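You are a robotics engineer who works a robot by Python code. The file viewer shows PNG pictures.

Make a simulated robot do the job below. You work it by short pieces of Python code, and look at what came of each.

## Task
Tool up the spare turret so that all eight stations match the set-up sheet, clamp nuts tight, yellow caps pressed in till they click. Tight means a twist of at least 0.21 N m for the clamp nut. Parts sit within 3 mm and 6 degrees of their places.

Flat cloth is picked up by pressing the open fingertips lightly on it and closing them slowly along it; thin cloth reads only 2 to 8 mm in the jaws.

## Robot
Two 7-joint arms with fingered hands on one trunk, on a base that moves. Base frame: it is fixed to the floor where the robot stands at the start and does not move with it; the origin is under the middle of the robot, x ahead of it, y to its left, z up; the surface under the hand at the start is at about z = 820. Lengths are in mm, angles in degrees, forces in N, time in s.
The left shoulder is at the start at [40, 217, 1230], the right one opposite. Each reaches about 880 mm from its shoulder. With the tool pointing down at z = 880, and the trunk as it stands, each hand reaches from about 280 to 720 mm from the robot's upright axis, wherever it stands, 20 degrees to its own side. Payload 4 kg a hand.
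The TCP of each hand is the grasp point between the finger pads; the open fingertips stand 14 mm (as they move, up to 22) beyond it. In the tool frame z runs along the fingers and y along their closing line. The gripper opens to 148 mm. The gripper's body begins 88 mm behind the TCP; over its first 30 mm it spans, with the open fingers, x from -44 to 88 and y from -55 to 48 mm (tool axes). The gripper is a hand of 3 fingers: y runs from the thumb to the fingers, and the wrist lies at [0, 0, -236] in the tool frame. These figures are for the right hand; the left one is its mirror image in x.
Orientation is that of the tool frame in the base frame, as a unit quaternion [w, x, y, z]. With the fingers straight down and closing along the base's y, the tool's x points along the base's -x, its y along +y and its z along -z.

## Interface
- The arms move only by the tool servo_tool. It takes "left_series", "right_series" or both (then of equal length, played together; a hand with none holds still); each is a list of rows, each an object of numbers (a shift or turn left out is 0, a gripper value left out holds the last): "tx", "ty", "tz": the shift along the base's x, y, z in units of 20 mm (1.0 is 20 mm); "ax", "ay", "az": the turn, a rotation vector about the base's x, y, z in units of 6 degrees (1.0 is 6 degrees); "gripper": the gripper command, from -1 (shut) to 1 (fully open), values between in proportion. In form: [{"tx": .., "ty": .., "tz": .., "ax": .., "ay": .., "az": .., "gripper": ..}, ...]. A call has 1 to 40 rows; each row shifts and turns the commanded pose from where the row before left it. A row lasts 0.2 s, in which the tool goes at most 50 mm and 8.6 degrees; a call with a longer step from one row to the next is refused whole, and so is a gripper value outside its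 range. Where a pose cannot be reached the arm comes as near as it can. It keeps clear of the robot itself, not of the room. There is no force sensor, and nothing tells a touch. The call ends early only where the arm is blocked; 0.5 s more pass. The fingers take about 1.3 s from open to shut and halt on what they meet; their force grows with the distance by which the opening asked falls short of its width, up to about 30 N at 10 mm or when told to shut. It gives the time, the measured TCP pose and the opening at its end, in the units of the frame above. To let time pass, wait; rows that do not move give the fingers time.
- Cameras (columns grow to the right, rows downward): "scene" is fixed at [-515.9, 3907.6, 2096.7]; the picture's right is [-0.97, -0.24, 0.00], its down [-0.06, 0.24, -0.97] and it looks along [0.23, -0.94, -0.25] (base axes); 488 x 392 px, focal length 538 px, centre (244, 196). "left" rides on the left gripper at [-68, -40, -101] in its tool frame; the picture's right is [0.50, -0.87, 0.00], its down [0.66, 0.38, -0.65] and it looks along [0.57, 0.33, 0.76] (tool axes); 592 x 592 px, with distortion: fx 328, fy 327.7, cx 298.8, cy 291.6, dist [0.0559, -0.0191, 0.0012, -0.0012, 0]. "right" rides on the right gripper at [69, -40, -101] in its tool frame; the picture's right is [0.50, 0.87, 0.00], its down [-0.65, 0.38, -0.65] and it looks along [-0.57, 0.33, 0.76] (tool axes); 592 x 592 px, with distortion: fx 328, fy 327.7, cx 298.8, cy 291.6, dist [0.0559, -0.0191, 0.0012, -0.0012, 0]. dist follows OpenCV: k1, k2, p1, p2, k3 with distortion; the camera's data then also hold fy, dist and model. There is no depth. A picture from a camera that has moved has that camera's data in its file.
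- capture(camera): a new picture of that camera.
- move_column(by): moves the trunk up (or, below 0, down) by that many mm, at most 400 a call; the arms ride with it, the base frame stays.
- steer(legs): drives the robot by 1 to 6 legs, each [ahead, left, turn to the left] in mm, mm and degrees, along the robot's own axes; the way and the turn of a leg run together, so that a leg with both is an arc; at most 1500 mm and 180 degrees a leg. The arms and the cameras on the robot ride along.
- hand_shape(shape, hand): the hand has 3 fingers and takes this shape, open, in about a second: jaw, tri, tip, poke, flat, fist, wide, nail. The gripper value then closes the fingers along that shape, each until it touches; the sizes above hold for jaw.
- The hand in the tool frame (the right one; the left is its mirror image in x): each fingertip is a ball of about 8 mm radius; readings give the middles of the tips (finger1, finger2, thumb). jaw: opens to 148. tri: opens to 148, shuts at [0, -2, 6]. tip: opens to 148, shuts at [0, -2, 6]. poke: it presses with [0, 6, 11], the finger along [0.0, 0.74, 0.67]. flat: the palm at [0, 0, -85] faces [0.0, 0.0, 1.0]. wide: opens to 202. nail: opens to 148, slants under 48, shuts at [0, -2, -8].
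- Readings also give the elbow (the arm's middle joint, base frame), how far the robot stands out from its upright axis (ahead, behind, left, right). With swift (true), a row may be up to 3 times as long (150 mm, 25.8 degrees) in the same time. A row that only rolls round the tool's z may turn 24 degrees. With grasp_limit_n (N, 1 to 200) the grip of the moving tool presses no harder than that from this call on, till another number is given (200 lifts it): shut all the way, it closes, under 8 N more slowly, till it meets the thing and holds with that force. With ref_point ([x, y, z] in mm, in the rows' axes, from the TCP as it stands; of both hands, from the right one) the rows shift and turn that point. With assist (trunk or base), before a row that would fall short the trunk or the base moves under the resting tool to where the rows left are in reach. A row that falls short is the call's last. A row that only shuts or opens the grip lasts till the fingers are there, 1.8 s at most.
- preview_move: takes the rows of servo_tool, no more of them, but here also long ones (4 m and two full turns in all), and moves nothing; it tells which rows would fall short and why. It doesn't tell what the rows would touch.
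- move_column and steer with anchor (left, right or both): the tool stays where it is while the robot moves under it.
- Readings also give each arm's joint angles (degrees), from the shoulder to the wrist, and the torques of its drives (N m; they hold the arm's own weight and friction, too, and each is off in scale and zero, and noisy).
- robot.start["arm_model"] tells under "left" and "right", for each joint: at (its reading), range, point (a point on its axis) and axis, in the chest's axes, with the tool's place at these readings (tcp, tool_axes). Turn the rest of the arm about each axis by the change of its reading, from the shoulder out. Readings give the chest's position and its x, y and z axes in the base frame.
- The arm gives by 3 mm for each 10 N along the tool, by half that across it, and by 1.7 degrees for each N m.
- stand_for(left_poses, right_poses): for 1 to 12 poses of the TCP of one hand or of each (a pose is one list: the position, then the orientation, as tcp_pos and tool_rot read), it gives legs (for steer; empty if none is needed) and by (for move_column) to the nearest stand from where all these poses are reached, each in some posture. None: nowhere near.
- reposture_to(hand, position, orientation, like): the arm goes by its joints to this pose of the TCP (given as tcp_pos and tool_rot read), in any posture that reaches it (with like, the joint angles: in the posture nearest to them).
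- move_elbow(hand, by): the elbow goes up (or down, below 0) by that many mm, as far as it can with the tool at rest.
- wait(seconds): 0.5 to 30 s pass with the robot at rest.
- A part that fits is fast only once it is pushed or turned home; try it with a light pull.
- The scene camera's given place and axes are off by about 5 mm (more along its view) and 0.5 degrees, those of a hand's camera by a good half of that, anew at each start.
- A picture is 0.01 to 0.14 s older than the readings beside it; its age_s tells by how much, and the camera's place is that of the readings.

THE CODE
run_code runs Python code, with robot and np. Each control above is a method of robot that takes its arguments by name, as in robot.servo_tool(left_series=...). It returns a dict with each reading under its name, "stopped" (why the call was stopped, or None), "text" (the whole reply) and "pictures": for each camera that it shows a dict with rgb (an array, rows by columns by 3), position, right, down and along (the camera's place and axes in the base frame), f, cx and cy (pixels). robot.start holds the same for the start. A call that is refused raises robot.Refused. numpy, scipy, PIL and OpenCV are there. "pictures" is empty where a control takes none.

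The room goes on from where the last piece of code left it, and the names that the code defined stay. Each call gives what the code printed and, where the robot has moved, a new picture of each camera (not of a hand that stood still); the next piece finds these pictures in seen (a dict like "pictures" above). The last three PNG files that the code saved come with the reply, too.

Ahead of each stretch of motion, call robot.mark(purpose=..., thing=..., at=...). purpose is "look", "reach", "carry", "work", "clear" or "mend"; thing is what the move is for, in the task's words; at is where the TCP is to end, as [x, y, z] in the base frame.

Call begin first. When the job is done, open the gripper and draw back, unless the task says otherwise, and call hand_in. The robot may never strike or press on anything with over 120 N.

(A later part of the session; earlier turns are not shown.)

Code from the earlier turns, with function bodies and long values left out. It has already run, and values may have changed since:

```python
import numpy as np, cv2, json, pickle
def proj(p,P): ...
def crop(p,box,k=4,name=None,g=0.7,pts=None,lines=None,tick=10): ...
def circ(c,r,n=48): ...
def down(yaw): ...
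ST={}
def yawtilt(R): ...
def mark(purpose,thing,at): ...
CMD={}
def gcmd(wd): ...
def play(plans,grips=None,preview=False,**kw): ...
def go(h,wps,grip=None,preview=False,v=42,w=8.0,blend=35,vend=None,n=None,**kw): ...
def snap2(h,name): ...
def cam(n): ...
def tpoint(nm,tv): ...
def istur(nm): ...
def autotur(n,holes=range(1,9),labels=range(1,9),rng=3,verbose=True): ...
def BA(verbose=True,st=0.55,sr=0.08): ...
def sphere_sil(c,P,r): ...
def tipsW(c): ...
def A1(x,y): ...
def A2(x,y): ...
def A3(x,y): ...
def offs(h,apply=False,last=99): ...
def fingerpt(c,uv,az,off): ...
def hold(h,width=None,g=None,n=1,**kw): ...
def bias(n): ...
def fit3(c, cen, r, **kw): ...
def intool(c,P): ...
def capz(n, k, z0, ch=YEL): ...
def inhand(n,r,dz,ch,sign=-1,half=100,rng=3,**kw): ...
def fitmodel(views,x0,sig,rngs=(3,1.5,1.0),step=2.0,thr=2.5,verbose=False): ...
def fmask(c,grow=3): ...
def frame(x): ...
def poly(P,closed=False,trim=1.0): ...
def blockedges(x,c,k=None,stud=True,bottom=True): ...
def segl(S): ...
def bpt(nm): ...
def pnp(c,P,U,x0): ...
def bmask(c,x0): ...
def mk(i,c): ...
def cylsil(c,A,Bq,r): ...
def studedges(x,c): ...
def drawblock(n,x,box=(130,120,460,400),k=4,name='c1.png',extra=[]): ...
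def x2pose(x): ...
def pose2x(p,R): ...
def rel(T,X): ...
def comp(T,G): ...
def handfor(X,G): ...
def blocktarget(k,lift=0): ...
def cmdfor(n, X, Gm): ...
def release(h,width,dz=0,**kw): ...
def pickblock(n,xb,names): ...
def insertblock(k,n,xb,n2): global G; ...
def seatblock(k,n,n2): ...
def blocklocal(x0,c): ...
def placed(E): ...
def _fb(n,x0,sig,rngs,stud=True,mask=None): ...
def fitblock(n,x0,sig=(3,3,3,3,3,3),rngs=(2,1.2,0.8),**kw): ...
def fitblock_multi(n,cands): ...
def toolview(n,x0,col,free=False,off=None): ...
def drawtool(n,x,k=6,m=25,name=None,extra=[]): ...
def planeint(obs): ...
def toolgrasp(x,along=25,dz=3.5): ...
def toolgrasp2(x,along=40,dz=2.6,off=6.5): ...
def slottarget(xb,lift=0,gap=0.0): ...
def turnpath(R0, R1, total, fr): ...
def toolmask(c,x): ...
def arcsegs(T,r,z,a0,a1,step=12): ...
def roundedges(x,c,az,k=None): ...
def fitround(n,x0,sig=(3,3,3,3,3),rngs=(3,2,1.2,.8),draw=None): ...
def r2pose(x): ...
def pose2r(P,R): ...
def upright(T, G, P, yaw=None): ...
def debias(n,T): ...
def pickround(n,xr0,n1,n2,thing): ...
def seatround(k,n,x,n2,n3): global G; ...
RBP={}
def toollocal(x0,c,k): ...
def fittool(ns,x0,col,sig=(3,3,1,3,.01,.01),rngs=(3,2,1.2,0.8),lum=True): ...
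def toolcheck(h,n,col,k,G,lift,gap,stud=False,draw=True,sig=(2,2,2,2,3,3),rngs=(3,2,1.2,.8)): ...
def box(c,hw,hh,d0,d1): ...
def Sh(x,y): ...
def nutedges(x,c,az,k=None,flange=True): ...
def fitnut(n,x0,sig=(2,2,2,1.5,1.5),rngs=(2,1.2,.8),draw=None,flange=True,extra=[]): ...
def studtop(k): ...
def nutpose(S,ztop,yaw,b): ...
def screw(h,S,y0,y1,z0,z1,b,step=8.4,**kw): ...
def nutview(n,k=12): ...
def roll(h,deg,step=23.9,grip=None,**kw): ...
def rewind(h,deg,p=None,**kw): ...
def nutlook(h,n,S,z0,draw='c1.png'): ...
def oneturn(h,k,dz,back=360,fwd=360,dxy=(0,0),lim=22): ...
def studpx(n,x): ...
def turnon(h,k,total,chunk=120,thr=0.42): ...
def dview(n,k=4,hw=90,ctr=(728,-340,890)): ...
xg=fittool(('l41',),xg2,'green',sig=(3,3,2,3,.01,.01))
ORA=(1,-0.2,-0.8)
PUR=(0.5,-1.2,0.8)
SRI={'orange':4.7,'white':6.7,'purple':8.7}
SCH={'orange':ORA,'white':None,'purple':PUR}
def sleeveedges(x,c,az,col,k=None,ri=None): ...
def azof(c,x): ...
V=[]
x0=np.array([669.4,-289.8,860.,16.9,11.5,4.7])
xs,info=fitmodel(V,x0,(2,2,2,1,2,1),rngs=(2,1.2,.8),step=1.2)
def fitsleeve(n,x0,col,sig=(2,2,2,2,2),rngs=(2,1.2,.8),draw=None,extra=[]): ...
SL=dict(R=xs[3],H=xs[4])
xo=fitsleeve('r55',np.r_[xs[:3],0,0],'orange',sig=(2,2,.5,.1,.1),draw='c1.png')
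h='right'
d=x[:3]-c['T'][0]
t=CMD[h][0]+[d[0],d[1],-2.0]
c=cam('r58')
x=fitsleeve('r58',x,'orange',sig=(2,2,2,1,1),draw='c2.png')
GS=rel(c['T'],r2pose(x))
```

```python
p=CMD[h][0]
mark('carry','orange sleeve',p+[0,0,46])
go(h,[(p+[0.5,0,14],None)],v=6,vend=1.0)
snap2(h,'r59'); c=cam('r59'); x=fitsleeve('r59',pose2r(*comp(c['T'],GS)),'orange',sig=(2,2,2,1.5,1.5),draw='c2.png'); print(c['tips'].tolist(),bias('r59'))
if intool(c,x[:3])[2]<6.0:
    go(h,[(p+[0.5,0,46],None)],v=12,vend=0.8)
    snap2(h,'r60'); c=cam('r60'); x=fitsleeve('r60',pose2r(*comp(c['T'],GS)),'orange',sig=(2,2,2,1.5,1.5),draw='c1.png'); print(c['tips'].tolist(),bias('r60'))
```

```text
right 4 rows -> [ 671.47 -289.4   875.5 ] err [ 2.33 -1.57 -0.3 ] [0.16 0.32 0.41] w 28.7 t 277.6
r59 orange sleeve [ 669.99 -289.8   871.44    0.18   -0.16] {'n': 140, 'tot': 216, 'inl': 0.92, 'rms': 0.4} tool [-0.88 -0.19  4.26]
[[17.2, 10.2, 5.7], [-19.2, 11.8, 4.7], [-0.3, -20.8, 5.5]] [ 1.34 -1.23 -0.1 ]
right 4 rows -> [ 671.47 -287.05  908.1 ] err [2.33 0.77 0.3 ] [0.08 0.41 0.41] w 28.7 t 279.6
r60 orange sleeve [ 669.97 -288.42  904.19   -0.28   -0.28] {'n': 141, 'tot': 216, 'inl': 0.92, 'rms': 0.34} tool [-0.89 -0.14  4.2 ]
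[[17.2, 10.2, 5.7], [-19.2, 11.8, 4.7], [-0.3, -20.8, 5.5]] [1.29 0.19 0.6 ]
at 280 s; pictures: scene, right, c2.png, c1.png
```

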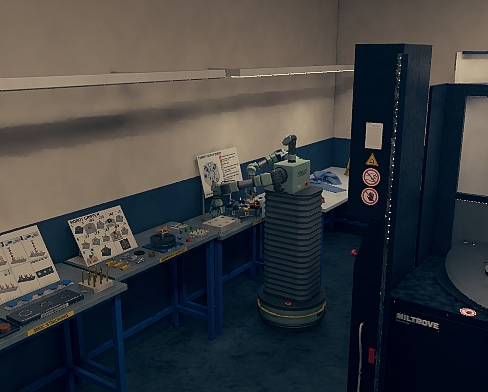

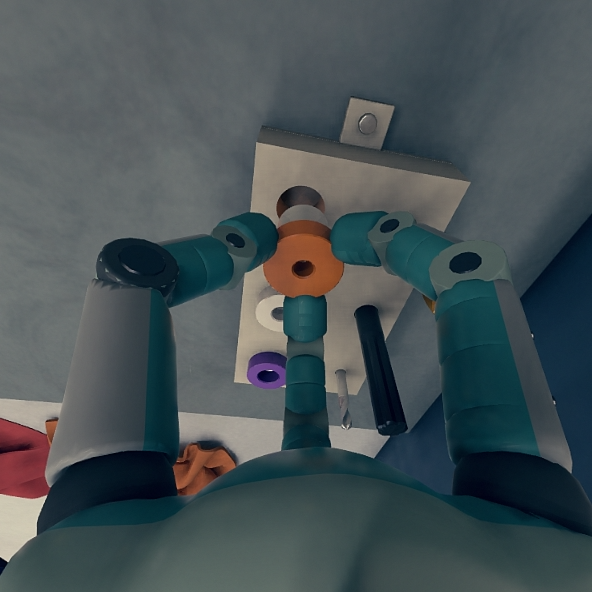

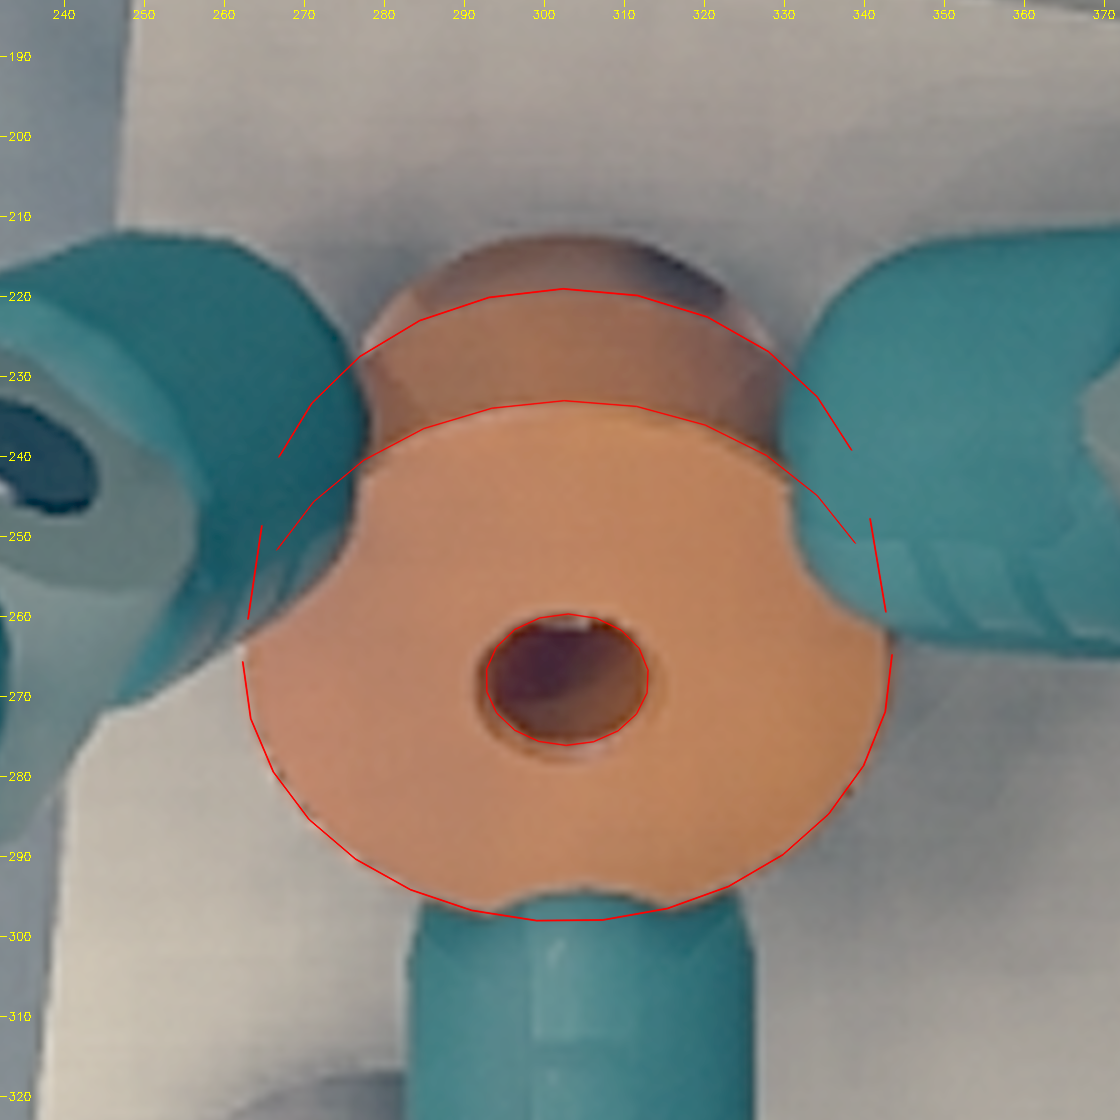

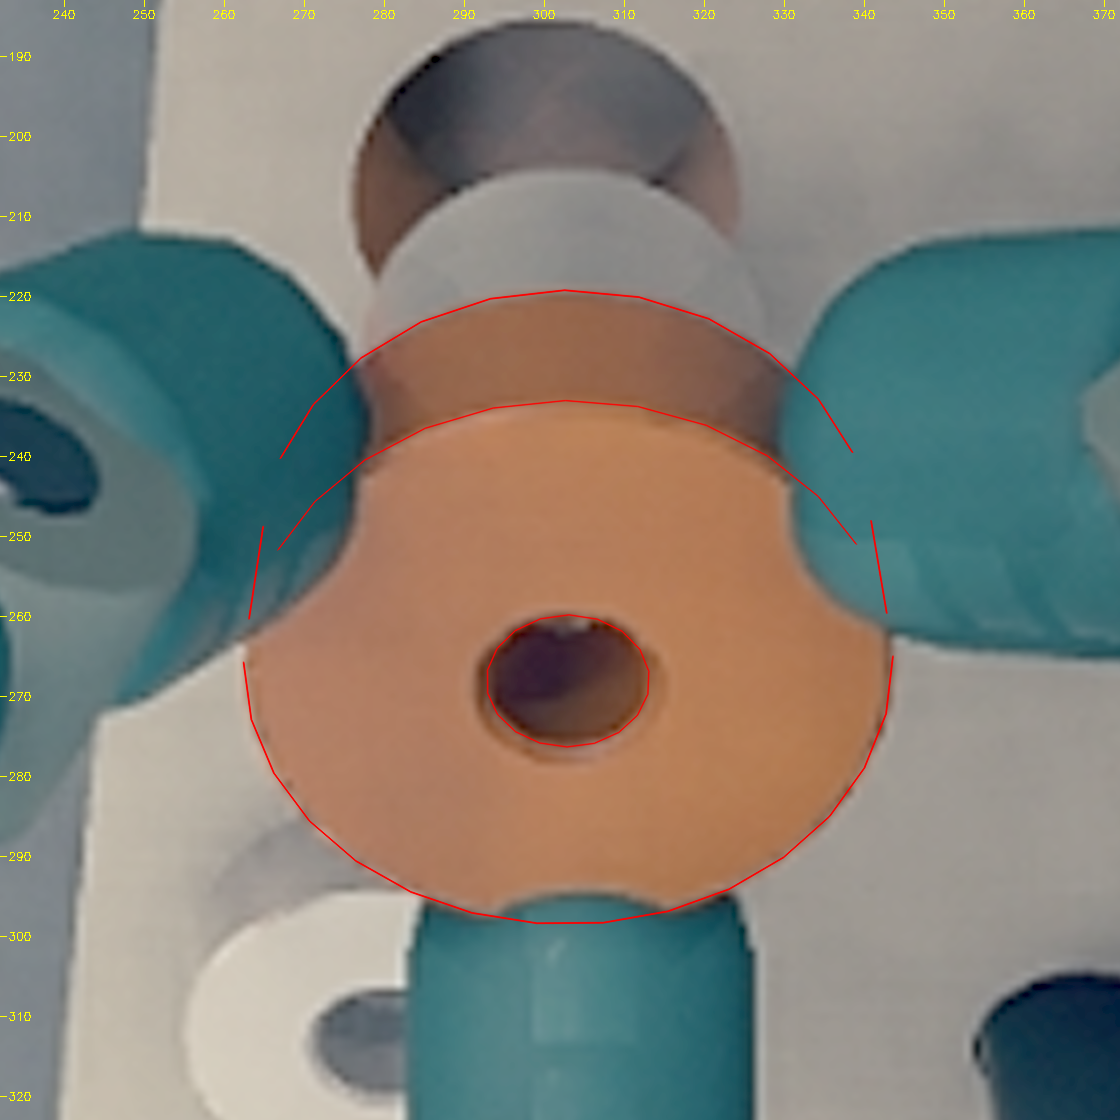

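```python
c=bmask(cam('r60'),None); az=azof(c,x)
def tubeedges(x,c,az,L,r): 
    T=frame([x[0],x[1],x[2],0,x[3],x[4]]); return arcsegs(T,r,-L,az-75,az+75,8)
for L in (30,34,38,42):
    T=frame([x[0],x[1],x[2],0,0,0]); a=np.radians(az); print(L,proj(c,T((12.3*np.cos(a),12.3*np.sin(a),-L))))
y,info=fitmodel([(c,lambda y:sleeveedges(y[:5],c,az,'orange')+tubeedges(y,c,az,y[5],y[6])*2)],np.r_[x[:3],0,0,36,12.2],(1,1,1,.3,.3,6,1),rngs=(4,2,1.2,.8),step=1.0,thr=1.5); print(y,info)
crop(c,(250,175,360,305),9,'c1.png',g=0.6,lines=segl(sleeveedges(y[:5],c,az,'orange')+tubeedges(y,c,az,y[5],y[6])))
```

```text
30 [302.05 208.2 ]
34 [301.99 204.3 ]
38 [301.94 200.55]
42 [301.88 196.94]
[ 669.98 -288.38  904.28   -0.12   -0.07   34.19   12.43] {'n': 183, 'tot': 266, 'inl': 0.95, 'rms': 0.28, 'sd': array([0.04, 0.11, 0.16, 0.2 , 0.14, 0.37, 0.12])}
at 280 s; pictures: c1.png
```

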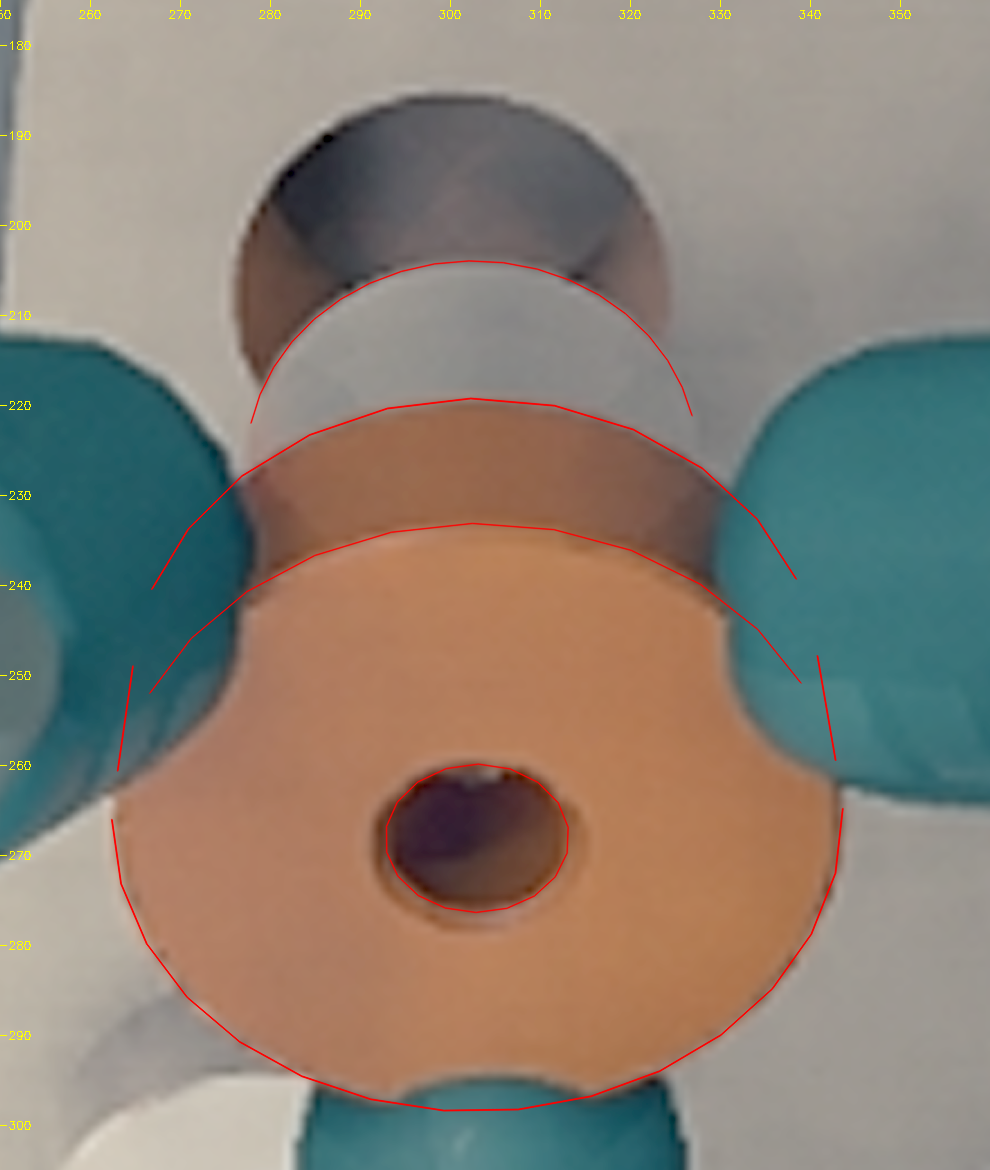

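```python
SL['L']=34.2; SL['r']=12.43
def slv(x,c,az,col): return sleeveedges(x,c,az,col)+tubeedges(x,c,az,SL['L'],SL['r'])*2
def fitsl(n,x0,col,sig=(2,2,2,1.5,1.5),rngs=(2,1.2,.8),tube=True):
    c=bmask(cam(n),None); az=azof(c,x0)
    x,info=fitmodel([(c,lambda x:slv(x,c,az,col) if tube else sleeveedges(x,c,az,col))],np.array(x0,float),sig,rngs=rngs,step=1.0,thr=1.5)
    print(n,col,'sleeve',x,{k:v for k,v in info.items() if k!='sd'},'tool',intool(c,x[:3])); return x
def slmask(c,x):
    T=frame([x[0],x[1],x[2],0,x[3],x[4]]); m=c['mask'].astype(np.uint8).copy()
    for r,z0,z1 in((SL['R']+1,0.5,-SL['H']),(SL['r']+.9,0,-SL['L']-.5)):
        pts=np.vstack([proj(c,T(circ((0,0,z),r))) for z in(z0,z1)]); cv2.fillConvexPoly(m,cv2.convexHull(pts.astype(np.int32)),1)
    return dict(c,mask=m>0)
def sleevecheck(h,n,col,k,G,draw='c1.png'):
    snap2(h,n); autotur(n); BA(0); c=cam(n)
    x=fitsl(n,pose2r(*comp(c['T'],G)),col)
    cm=slmask(bmask(c,None),x); x0=np.r_[RBP[k][:2],924.4,0,0]; az=azof(c,x0)
    xb,info=fitmodel([(cm,lambda x:roundedges(x,cm,az))],x0,(1,1,.3,.05,.05),rngs=(2,1.2,.8),step=1.2,thr=1.5)
    end=frame([x[0],x[1],x[2],0,x[3],x[4]])((0,0,-SL['L']))
    print('block',xb,{k:v for k,v in info.items() if k!='sd'},'tube end - bore',end-xb[:3],'bias',bias(n))
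    crop(c,(225,140,385,310),7,draw,g=0.55,lines=segl(slv(x,c,az,col))+segl(roundedges(xb,c,az)))
    return x,xb
c=cam('r60'); GS=rel(c['T'],r2pose(y[:5]))
t,R=upright(c['T'],GS,np.r_[RBP[2][:2],924.4+SL['L']+7],yaw=256); t=t-[0.3,-0.3,0.8]
mark('carry','orange sleeve to station 2',t)
wps=[(np.array([655,-275,945.]),None),(np.array([520,-126,982.]),R),(t,R)]
r=go(h,wps,v=34,blend=25,vend=0.45)
x,xb=sleevecheck(h,'r61','orange',2,GS)
```

```text
right 10 rows -> [ 501.85 -105.2   969.1 ] err [ 3.17 -2.77  0.18] [0.22 0.27 0.31] w 28.7 t 282.8
r61 turret marks ['L2', 'L3', 'L4']
r61 orange sleeve [ 501.16 -105.28  964.96    0.33   -0.18] {'n': 186, 'tot': 266, 'inl': 0.92, 'rms': 0.34} tool [-0.96 -0.35  4.04]
block [ 498.12 -103.25  924.84   -0.01   -0.  ] {'n': 135, 'tot': 234, 'inl': 0.88, 'rms': 0.45} tube end - bore [ 3.15 -1.83  5.92] bias [ 3.09 -2.02  0.08]
at 283 s; pictures: scene, right, c1.png
```

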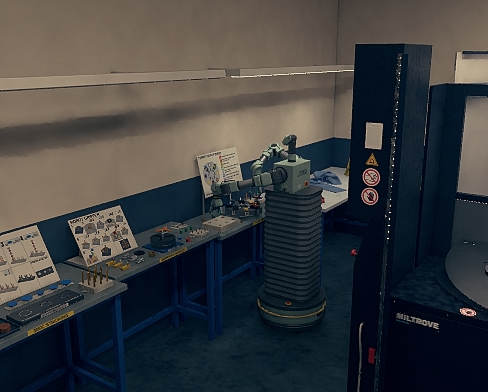

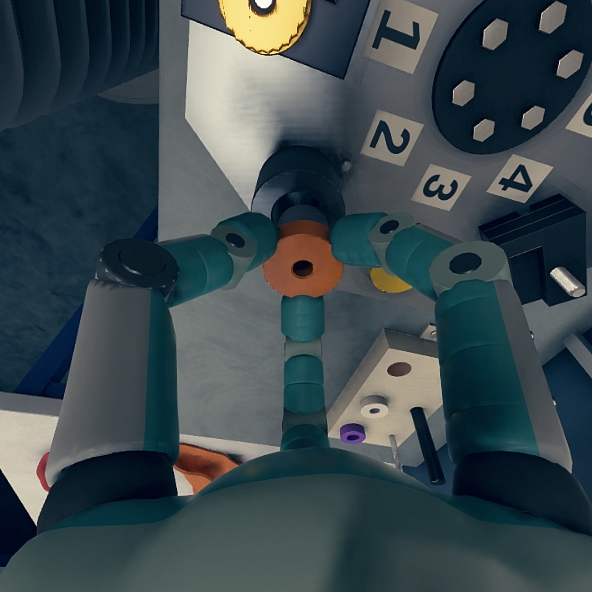

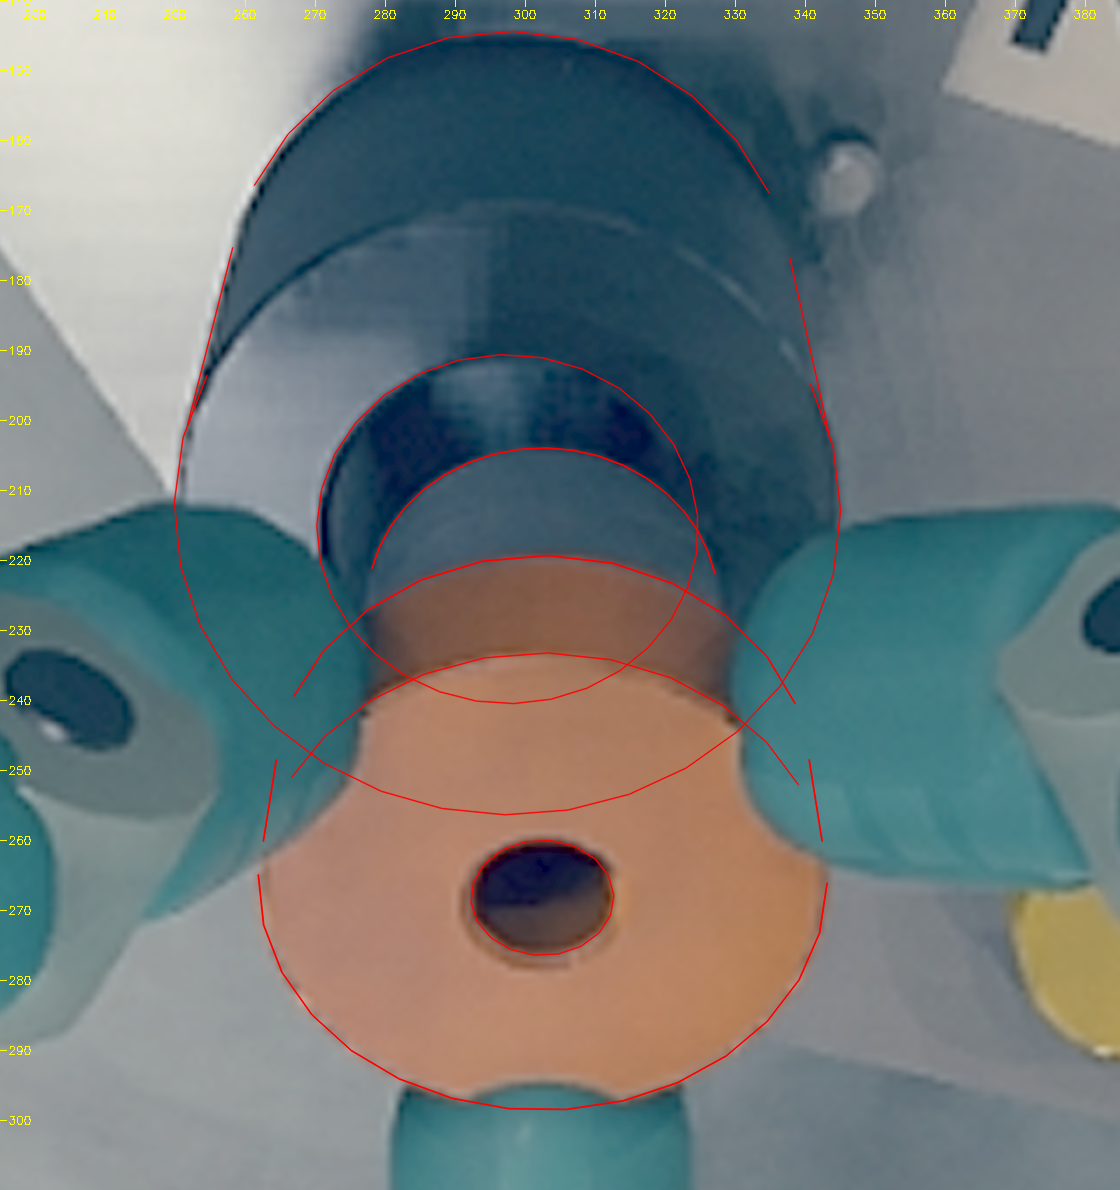

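```python
end=frame([x[0],x[1],x[2],0,x[3],x[4]])((0,0,-SL['L']))
d=xb[:3]+[0,0,2.0]-end; t=CMD[h][0]+d*[0.85,0.85,1]
mark('carry','orange sleeve into the round block of station 2',t+[0,0,-26])
go(h,[(t,None)],v=3,vend=0.8)
x,xb=sleevecheck(h,'r62','orange',2,GS)
```

```text
right 3 rows -> [ 497.93 -100.88  965.2 ] err [ 1.93 -0.01  0.2 ] [0.14 0.19 0.36] w 28.7 t 283.9
r62 turret marks ['L1', 'L2', 'L3', 'L4']
r62 orange sleeve [ 497.   -102.09  962.28    0.62    0.87] {'n': 178, 'tot': 266, 'inl': 0.89, 'rms': 0.45} tool [-0.7  -0.36  3.77]
block [ 498.1  -103.24  924.91   -0.     -0.01] {'n': 108, 'tot': 234, 'inl': 0.91, 'rms': 0.39} tube end - bore [-1.62  1.52  3.18] bias [ 1.56 -0.65  1.05]
at 284 s; pictures: scene, right, c1.png
```

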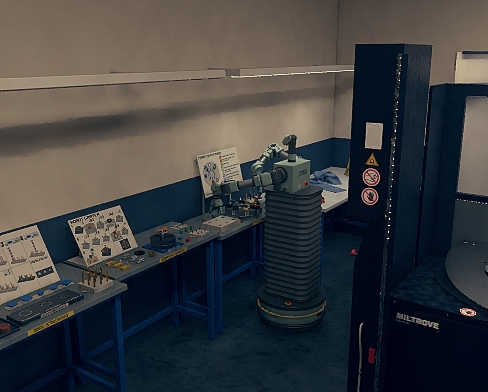

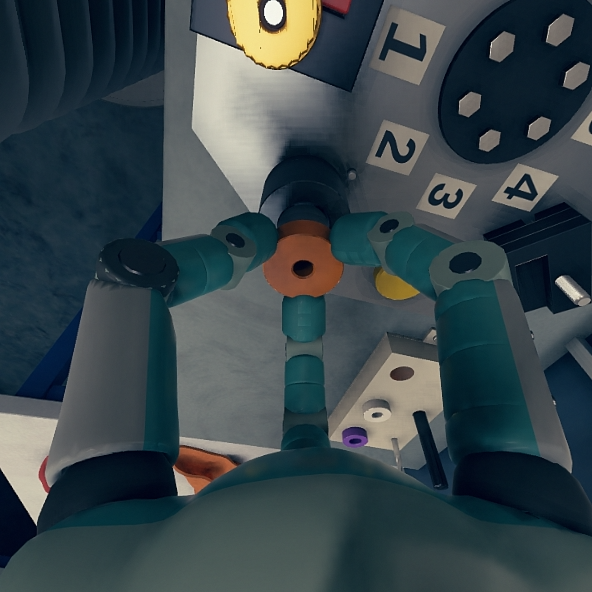

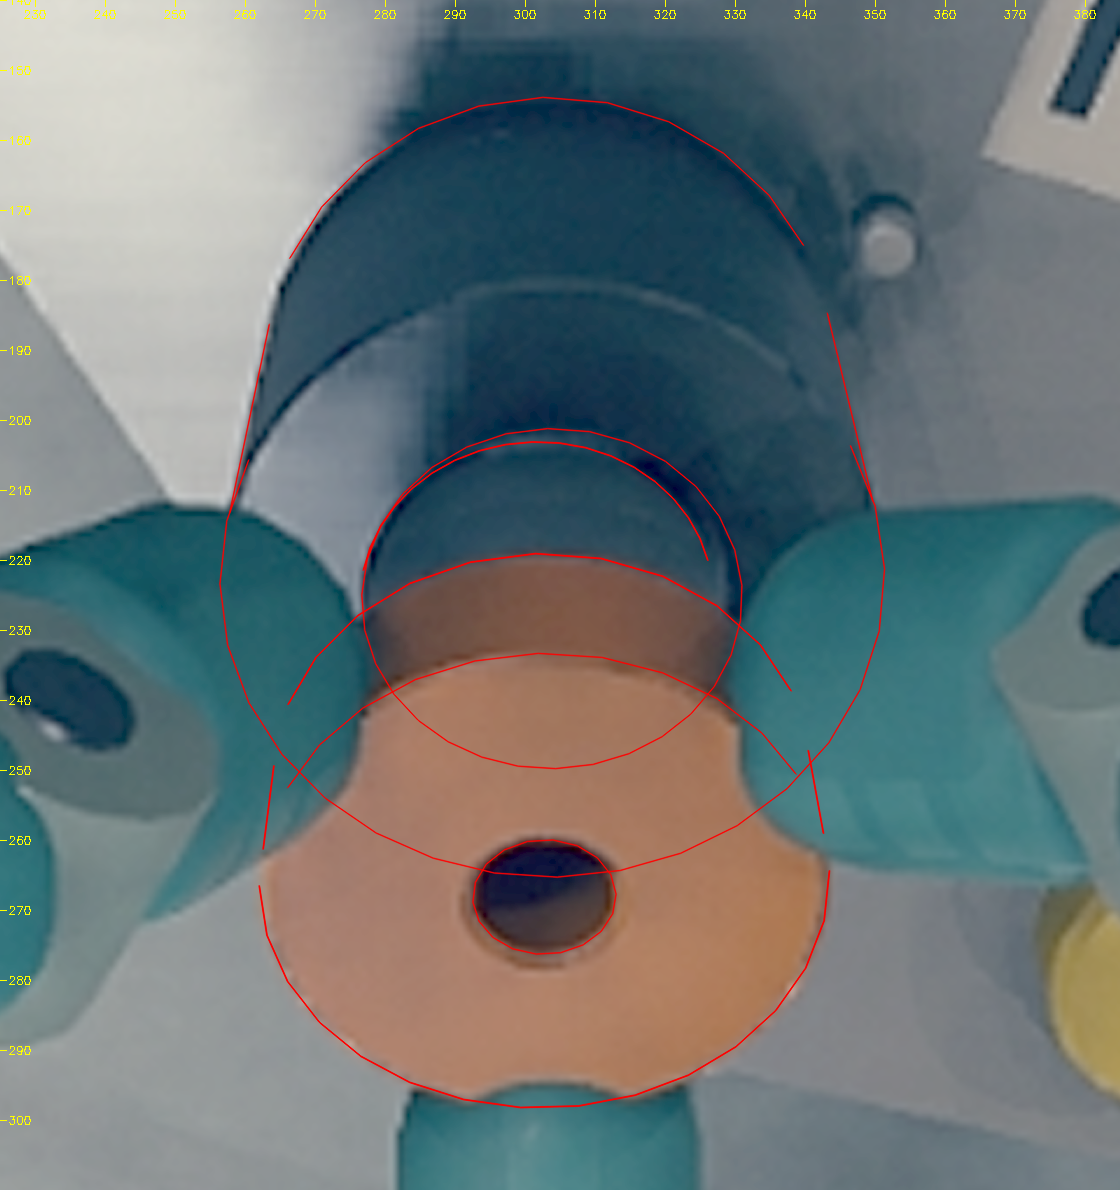

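```python
c=cam('r62'); s=comp(c['T'],GS)[0]; d=xb[:2]-s[:2]; print(s,d)
p=CMD[h][0]; b0=bias('r62')
t1=p+[d[0],d[1],-1.5]; t2=t1+[0,0,-8]
go(h,[(t1,None),(t2,None)],v=3.5,blend=0,vend=1.0)
q=snap2(h,'r63'); cm=q['cmd']; q['cmd']=None; autotur('r63'); BA(0); c=cam('r63'); lag=c['T'][0]-cm[0]; print('lag',lag-b0)
x=fitsl('r63',pose2r(*comp(c['T'],GS)),'orange',tube=False)
if (lag-b0)[2]<1.5 and intool(c,x[:3])[2]>3.0:
    t3=t2+[0,0,924.4+11.2-comp(c['T'],GS)[0][2]-2.0]
    go(h,[(t3,None)],v=7,vend=0.4)
    q=snap2(h,'r64'); cm=q['cmd']; q['cmd']=None; autotur('r64'); BA(0); c=cam('r64'); print('lag',c['T'][0]-cm[0]-b0)
    x=fitsleeve('r64',pose2r(*comp(c['T'],GS)),'orange',sig=(2,2,2,1,1),draw='c1.png')
```

```text
[ 497.17 -102.29  961.93] [ 0.93 -0.95]
right 4 rows -> [ 499.2  -100.85  956.4 ] err [2.26 0.97 0.9 ] [0.21 0.44 0.31] w 28.7 t 285.2
r63 turret marks ['L2', 'L3', 'L4']
lag [ 0.12 -0.18  0.49]
r63 orange sleeve [ 498.06 -103.33  953.09    0.34    0.11] {'n': 142, 'tot': 227, 'inl': 0.92, 'rms': 0.36} tool [-0.81 -0.32  3.95]
right 5 rows -> [ 499.07 -101.96  939.8 ] err [ 2.14 -0.14  3.61] [0.05 0.27 0.21] w 29.0 t 286.8
r64 turret marks ['L2', 'L3', 'L4']
lag [0.27 0.04 3.16]
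r64 orange sleeve [ 498.06 -103.15  936.48   -0.37   -0.24] {'n': 138, 'tot': 216, 'inl': 0.88, 'rms': 0.49} tool [-0.88 -0.48  3.91]
at 287 s; pictures: scene, right, c1.png
```

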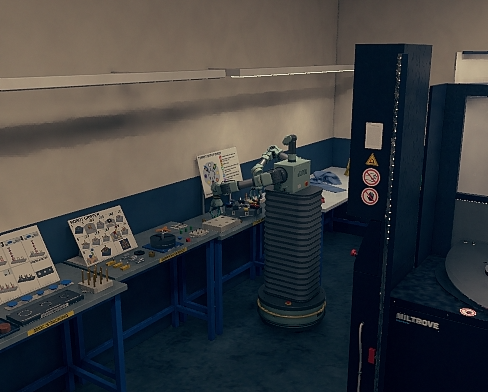

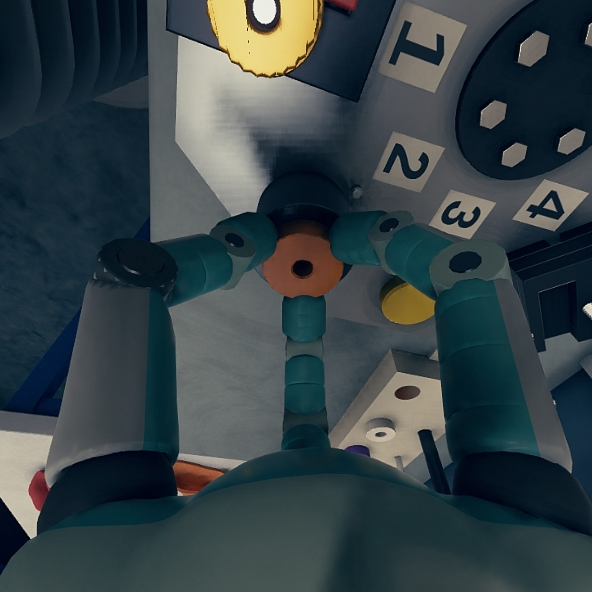

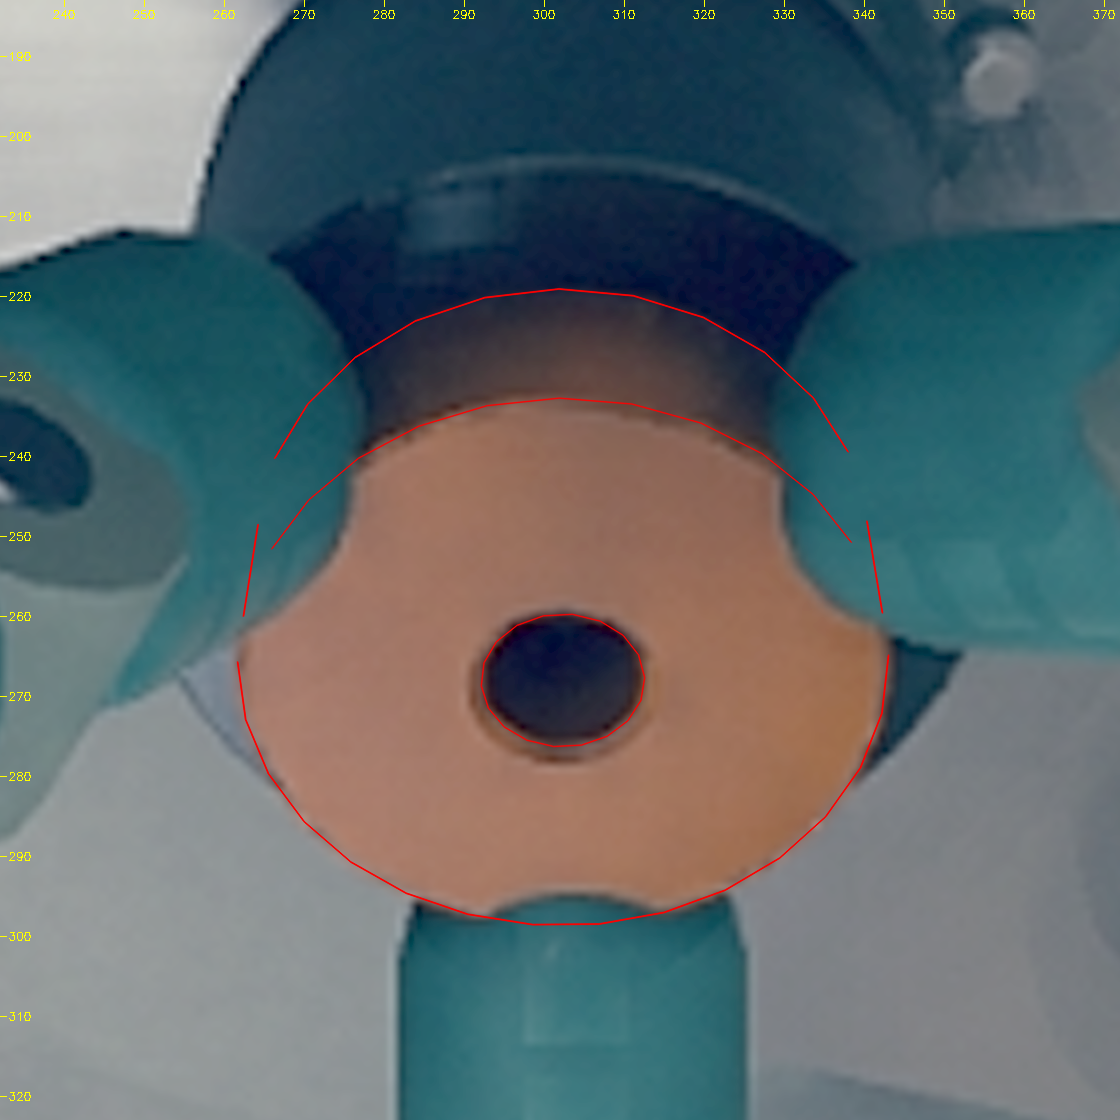

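```python
SP={2:x[:3].copy()}
p,R=CMD[h]; t=np.array([669.2,-359.2,903.])
mark('clear','orange sleeve',p+[0,0,30])
play({h:[(p,R),(p+[0,0,3.5],R),(p+[0,0,4],R)]},grips={h:gcmd(45)},grasp_limit_n=200)
print(ST['right_gripper_width'])
if ST['right_gripper_width']<36: hold(h,45)
mark('reach','white sleeve',t)
wps=[(p+[0,0,34],None),(np.array([645,-335,945.]),down(250)),(t+[-1,1,14],down(250)),(t,down(250))]
r=go(h,wps,blend=20,vend=0.5)
snap2(h,'r65'); print(ST['right_joint angles'],ST["right joints allow a turn about the tool's z of"],bias('r65'))
xw=fitsleeve('r65',np.r_[669.3,-359.6,860.1,0,0],'white',sig=(2,2,.5,.1,.1),draw='c1.png')
```

```text
right 2 rows -> [ 498.03 -100.85  940.5 ] err [1.09 0.97 0.31] [0.3  0.2  0.46] w 44.4 t 287.8
44.4
right 10 rows -> [ 671.81 -361.96  904.6 ] err [ 2.61 -2.76  1.6 ] [0.16 0.   0.31] w 44.4 t 290.7
[100.0, 42.3, -126.2, 79.1, -96.5, 73.8, -149.7] [320.0, -20.0] [ 1.36 -2.47  0.81]
r65 white sleeve [ 669.43 -358.97  860.19   -0.02   -0.02] {'n': 126, 'tot': 127, 'inl': 0.93, 'rms': 0.4} tool [ 2.06 -1.97 43.63]
at 291 s; pictures: scene, right, c1.png
```

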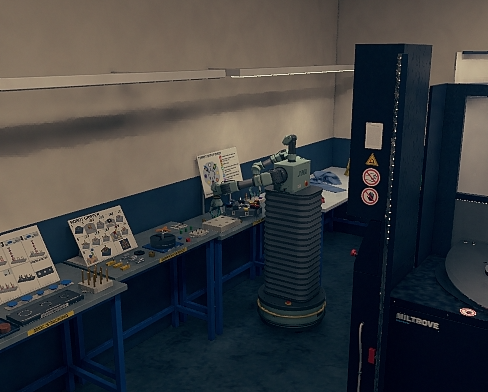

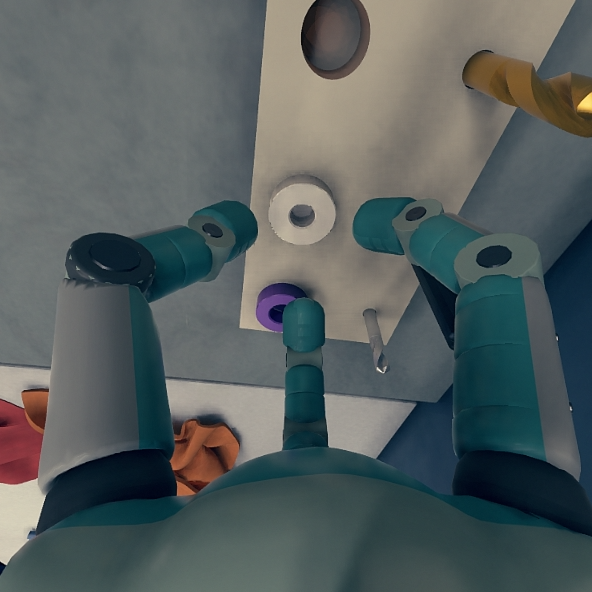

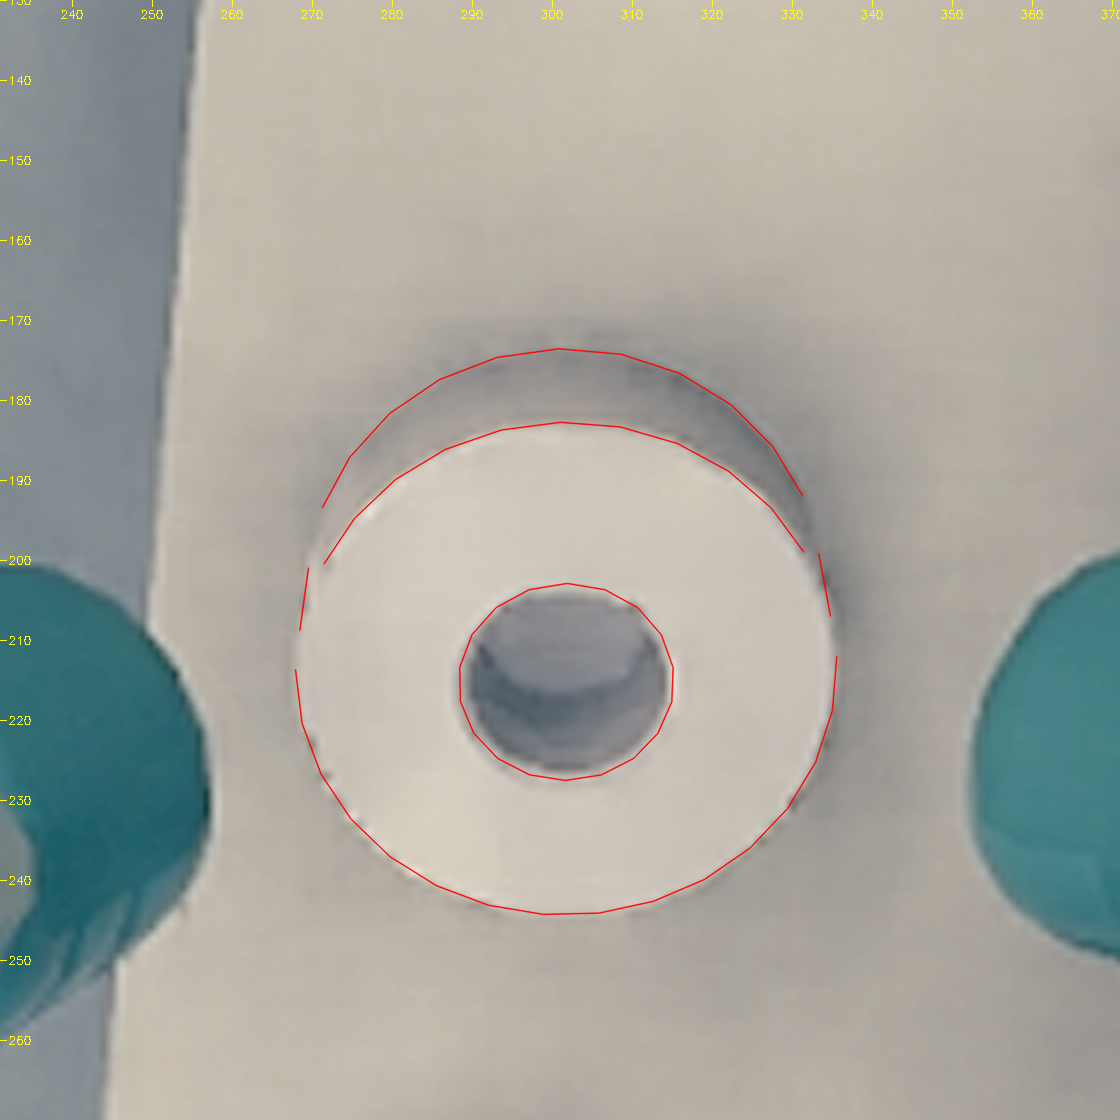

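```python
h='left'; p,R=CMD[h]
mark('reach','green tool',p)
hold(h,g=-1,grasp_limit_n=16)
snap2(h,'l42'); c=cam('l42'); xg=fittool(('l42',),xg,'green',sig=(2,2,1,3,2,2)); G=rel(c['T'],x2pose(xg))
mark('carry','green tool',p+[0,0,30])
go(h,[(p+[0,0,30],None)],v=10,vend=0.9)
snap2(h,'l43'); c=cam('l43'); x0=pose2x(*comp(c['T'],G)); xg=fittool(('l43',),x0,'green',sig=(2,2,2,2,3,3)); print('pred',x0,c['tips'].tolist())
G=rel(c['T'],x2pose(xg)); drawtool('l43',xg,name='c1.png'); print('tcp in tool',x2pose(xg)[1].inv().apply(c['T'][0]-xg[:3]))
```

```text
left grip -> 20.7 [[-11.5, 7.1, 4.4], [9.3, 6.4, 5.0], [0.5, -21.0, 6.1]] None t 292.1
green ('l42',) [661.66 222.7  834.01 -40.21   0.13  -0.04] {'n': 249, 'tot': 372, 'inl': 0.75, 'rms': 0.59}
left 4 rows -> [688.45 190.55 867.  ] err [1.19 0.58 1.  ] [-0.   -0.    0.18] w 20.4 t 293.4
green ('l43',) [661.32 223.68 862.13 -41.    -1.81  -2.22] {'n': 266, 'tot': 372, 'inl': 0.79, 'rms': 0.55}
pred [660.98 222.63 863.25 -40.22   0.28  -0.14] [[-6.8, 6.7, 3.1], [4.5, 5.9, 3.3], [0.7, -21.2, 4.5]]
tcp in tool [42.15 -7.64  2.71]
at 293 s; pictures: scene, left, c1.png
```

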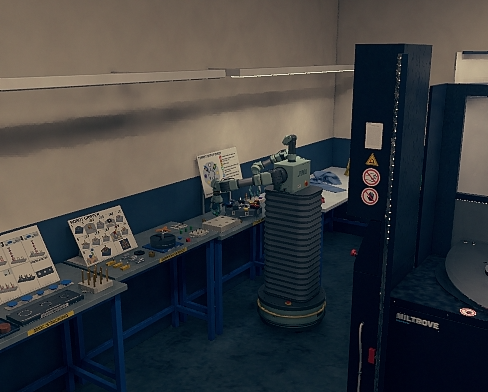

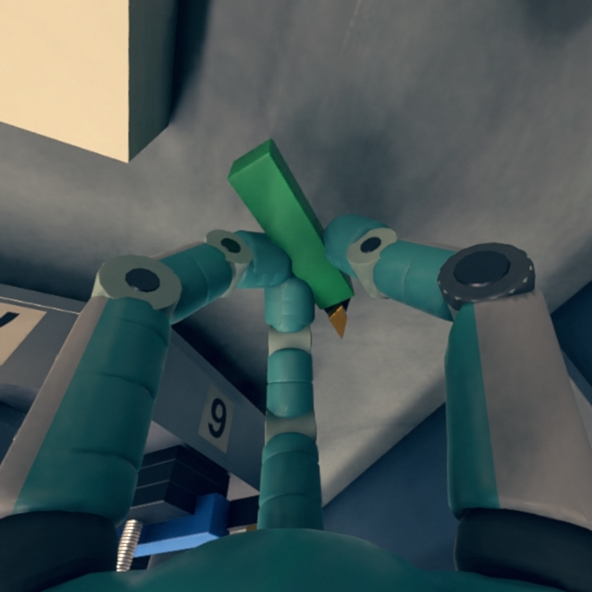

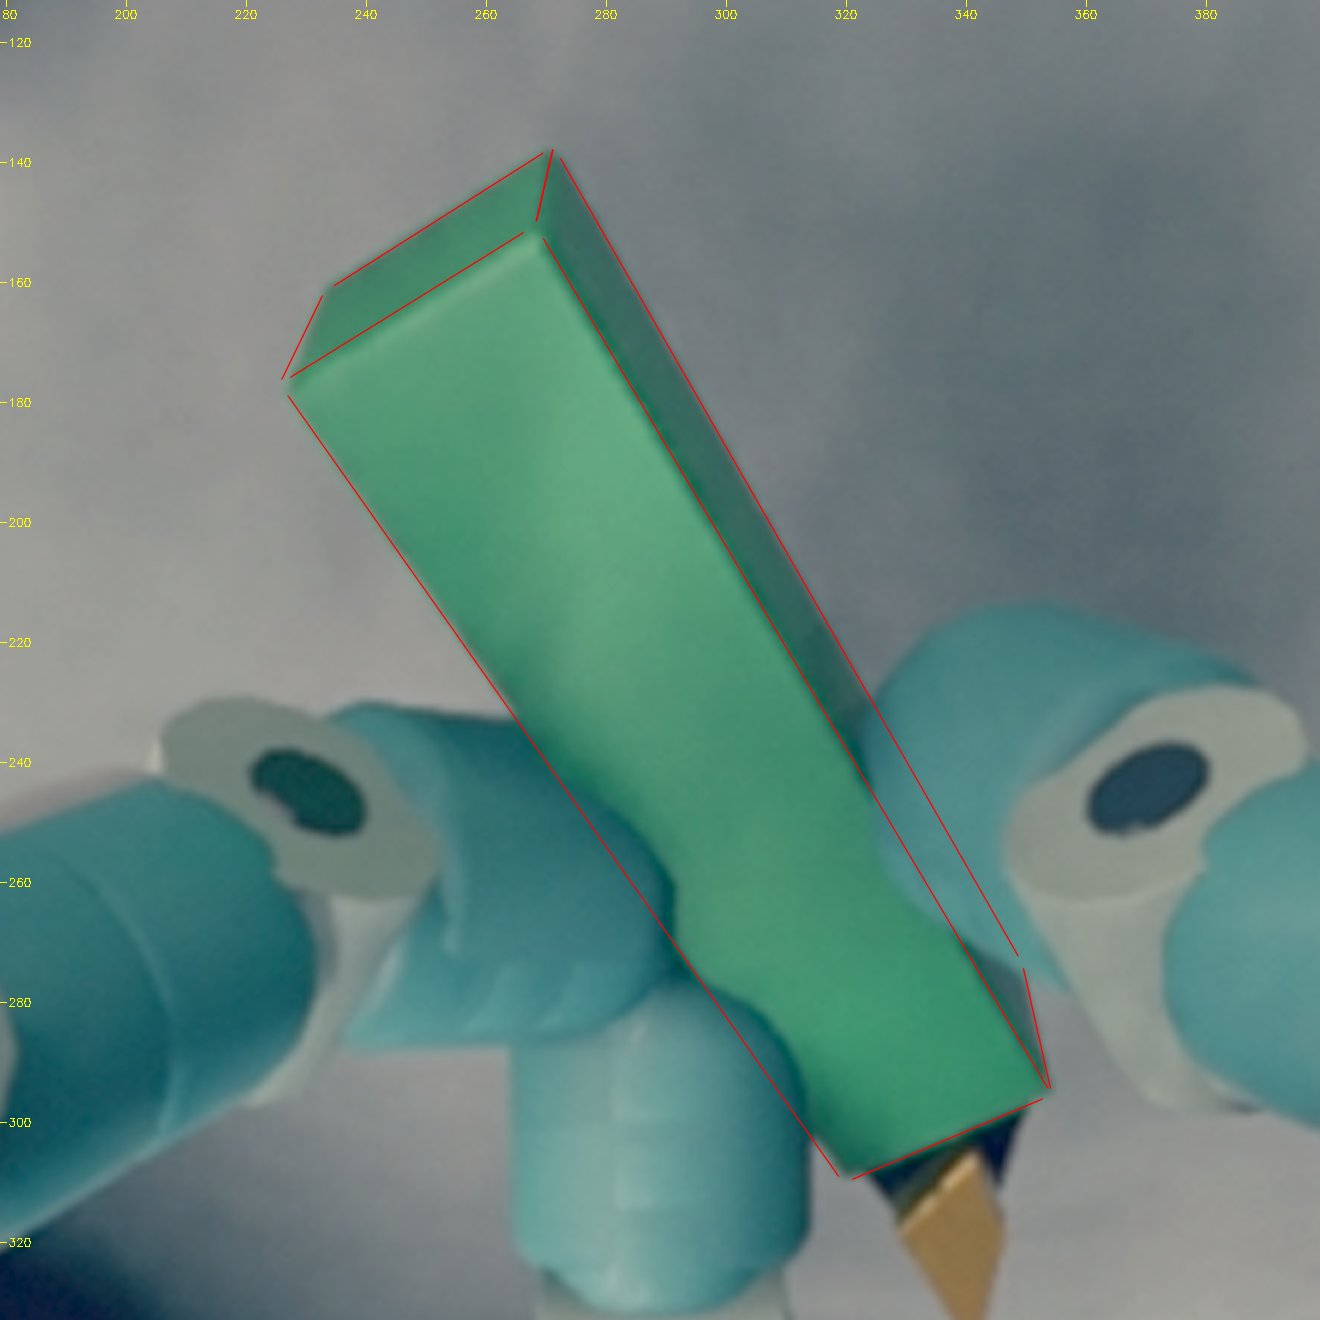

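```python
for i in range(8,24):
    try:
        c=cam('l%d'%i); print(i,np.round(c['T'][0],1),np.round(yawtilt(c['T'][1])[0],1),np.round(yawtilt(c['T'][1])[1],1),c['tips'].tolist())
    except Exception as e: print(i,e)
snap2(h,'l44'); c=cam('l44'); x0=pose2x(*comp(c['T'],G)); xg=fittool(('l44',),x0,'green',sig=(2,2,2,2,3,3)); print(c['tips'].tolist(), robot.capture(camera='scene').get('t'))
```

```text
8 [483.3 -21.  909.7] 89.0 [-4.9 -0.1] [[-27.3, 15.4, 4.8], [27.5, 15.2, 5.0], [0.0, -23.9, 3.6]]
9 [496.  337.7 930.1] 90.2 [0. 0.] [[-33.3, 19.8, 6.1], [34.1, 19.6, 4.6], [-0.2, -40.1, 5.8]]
10 [499.5 338.5 880. ] 90.2 [0. 0.] [[-27.2, 14.5, 5.0], [26.2, 14.6, 5.1], [0.0, -29.9, 4.9]]
11 [502.2 339.4 933.1] 90.2 [ 0.1 -0. ] [[-27.4, 15.2, 6.5], [26.2, 14.6, 5.1], [0.7, -25.8, 4.0]]
12 [641.8 -96.2 953.6] -135.4 [ 2.6 -2.3] [[-27.1, 15.4, 6.3], [26.9, 16.1, 6.0], [-0.4, -25.2, 4.5]]
13 [643.4 -94.2 919.6] -134.8 [ 2.9 -3. ] [[-27.1, 15.4, 6.3], [26.9, 16.1, 6.0], [-0.1, -25.9, 5.0]]
14 [642.7 -94.  908.4] -134.8 [ 3.2 -2.9] [[-27.1, 15.4, 6.3], [27.3, 16.4, 6.2], [-0.8, -24.7, 4.0]]
15 [497.5 424.4 929.9] 90.1 [ 0.  -0.1] [[-33.4, 20.2, 5.7], [33.4, 18.8, 6.4], [-0.5, -39.1, 6.5]]
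16 [495.9 421.9 881.4] 90.2 [-0.1 -0.2] [[-30.6, 16.9, 5.2], [26.2, 15.1, 5.9], [-1.2, -33.0, 6.0]]
17 [502.1 421.9 934.2] 90.2 [ 0.  -0.2] [[-28.9, 16.5, 4.6], [25.3, 12.7, 5.6], [0.3, -28.7, 3.7]]
18 [650.1  45.7 954.8] -45.6 [1.4 1.9] [[-28.2, 16.9, 4.8], [25.4, 14.2, 5.2], [-0.4, -27.6, 3.8]]
19 [646.1  42.3 921.4] -46.2 [3.6 4.2] [[-28.2, 16.9, 4.8], [25.4, 14.2, 5.2], [-0.4, -27.6, 3.8]]
20 [646.9  42.1 910.6] -45.6 [3.5 4.1] [[-29.3, 15.6, 5.5], [25.4, 14.2, 5.2], [-0.4, -27.6, 3.8]]
21 [685.8 211.7 897.4] -40.9 [-0.2  0.1] [[-26.0, 14.7, 5.6], [27.1, 15.6, 5.8], [-0.4, -31.5, 6.0]]
22 [589.  252.3 939.1] 10.0 [-0.2  0.2] [[-33.4, 19.7, 5.5], [34.8, 19.6, 5.5], [-0.5, -40.3, 6.4]]
23 [587.7 250.5 891.2] 10.3 [-0.1 -0.2] [[-25.1, 14.3, 5.4], [25.3, 13.5, 4.8], [0.4, -29.6, 5.2]]
green ('l44',) [661.34 223.68 862.11 -41.02  -1.85  -2.23] {'n': 264, 'tot': 372, 'inl': 0.78, 'rms': 0.53}
[[-6.8, 6.7, 3.1], [4.5, 5.9, 3.3], [0.7, -21.2, 4.5]] None
at 293 s; pictures: none, as the robot has not moved
```

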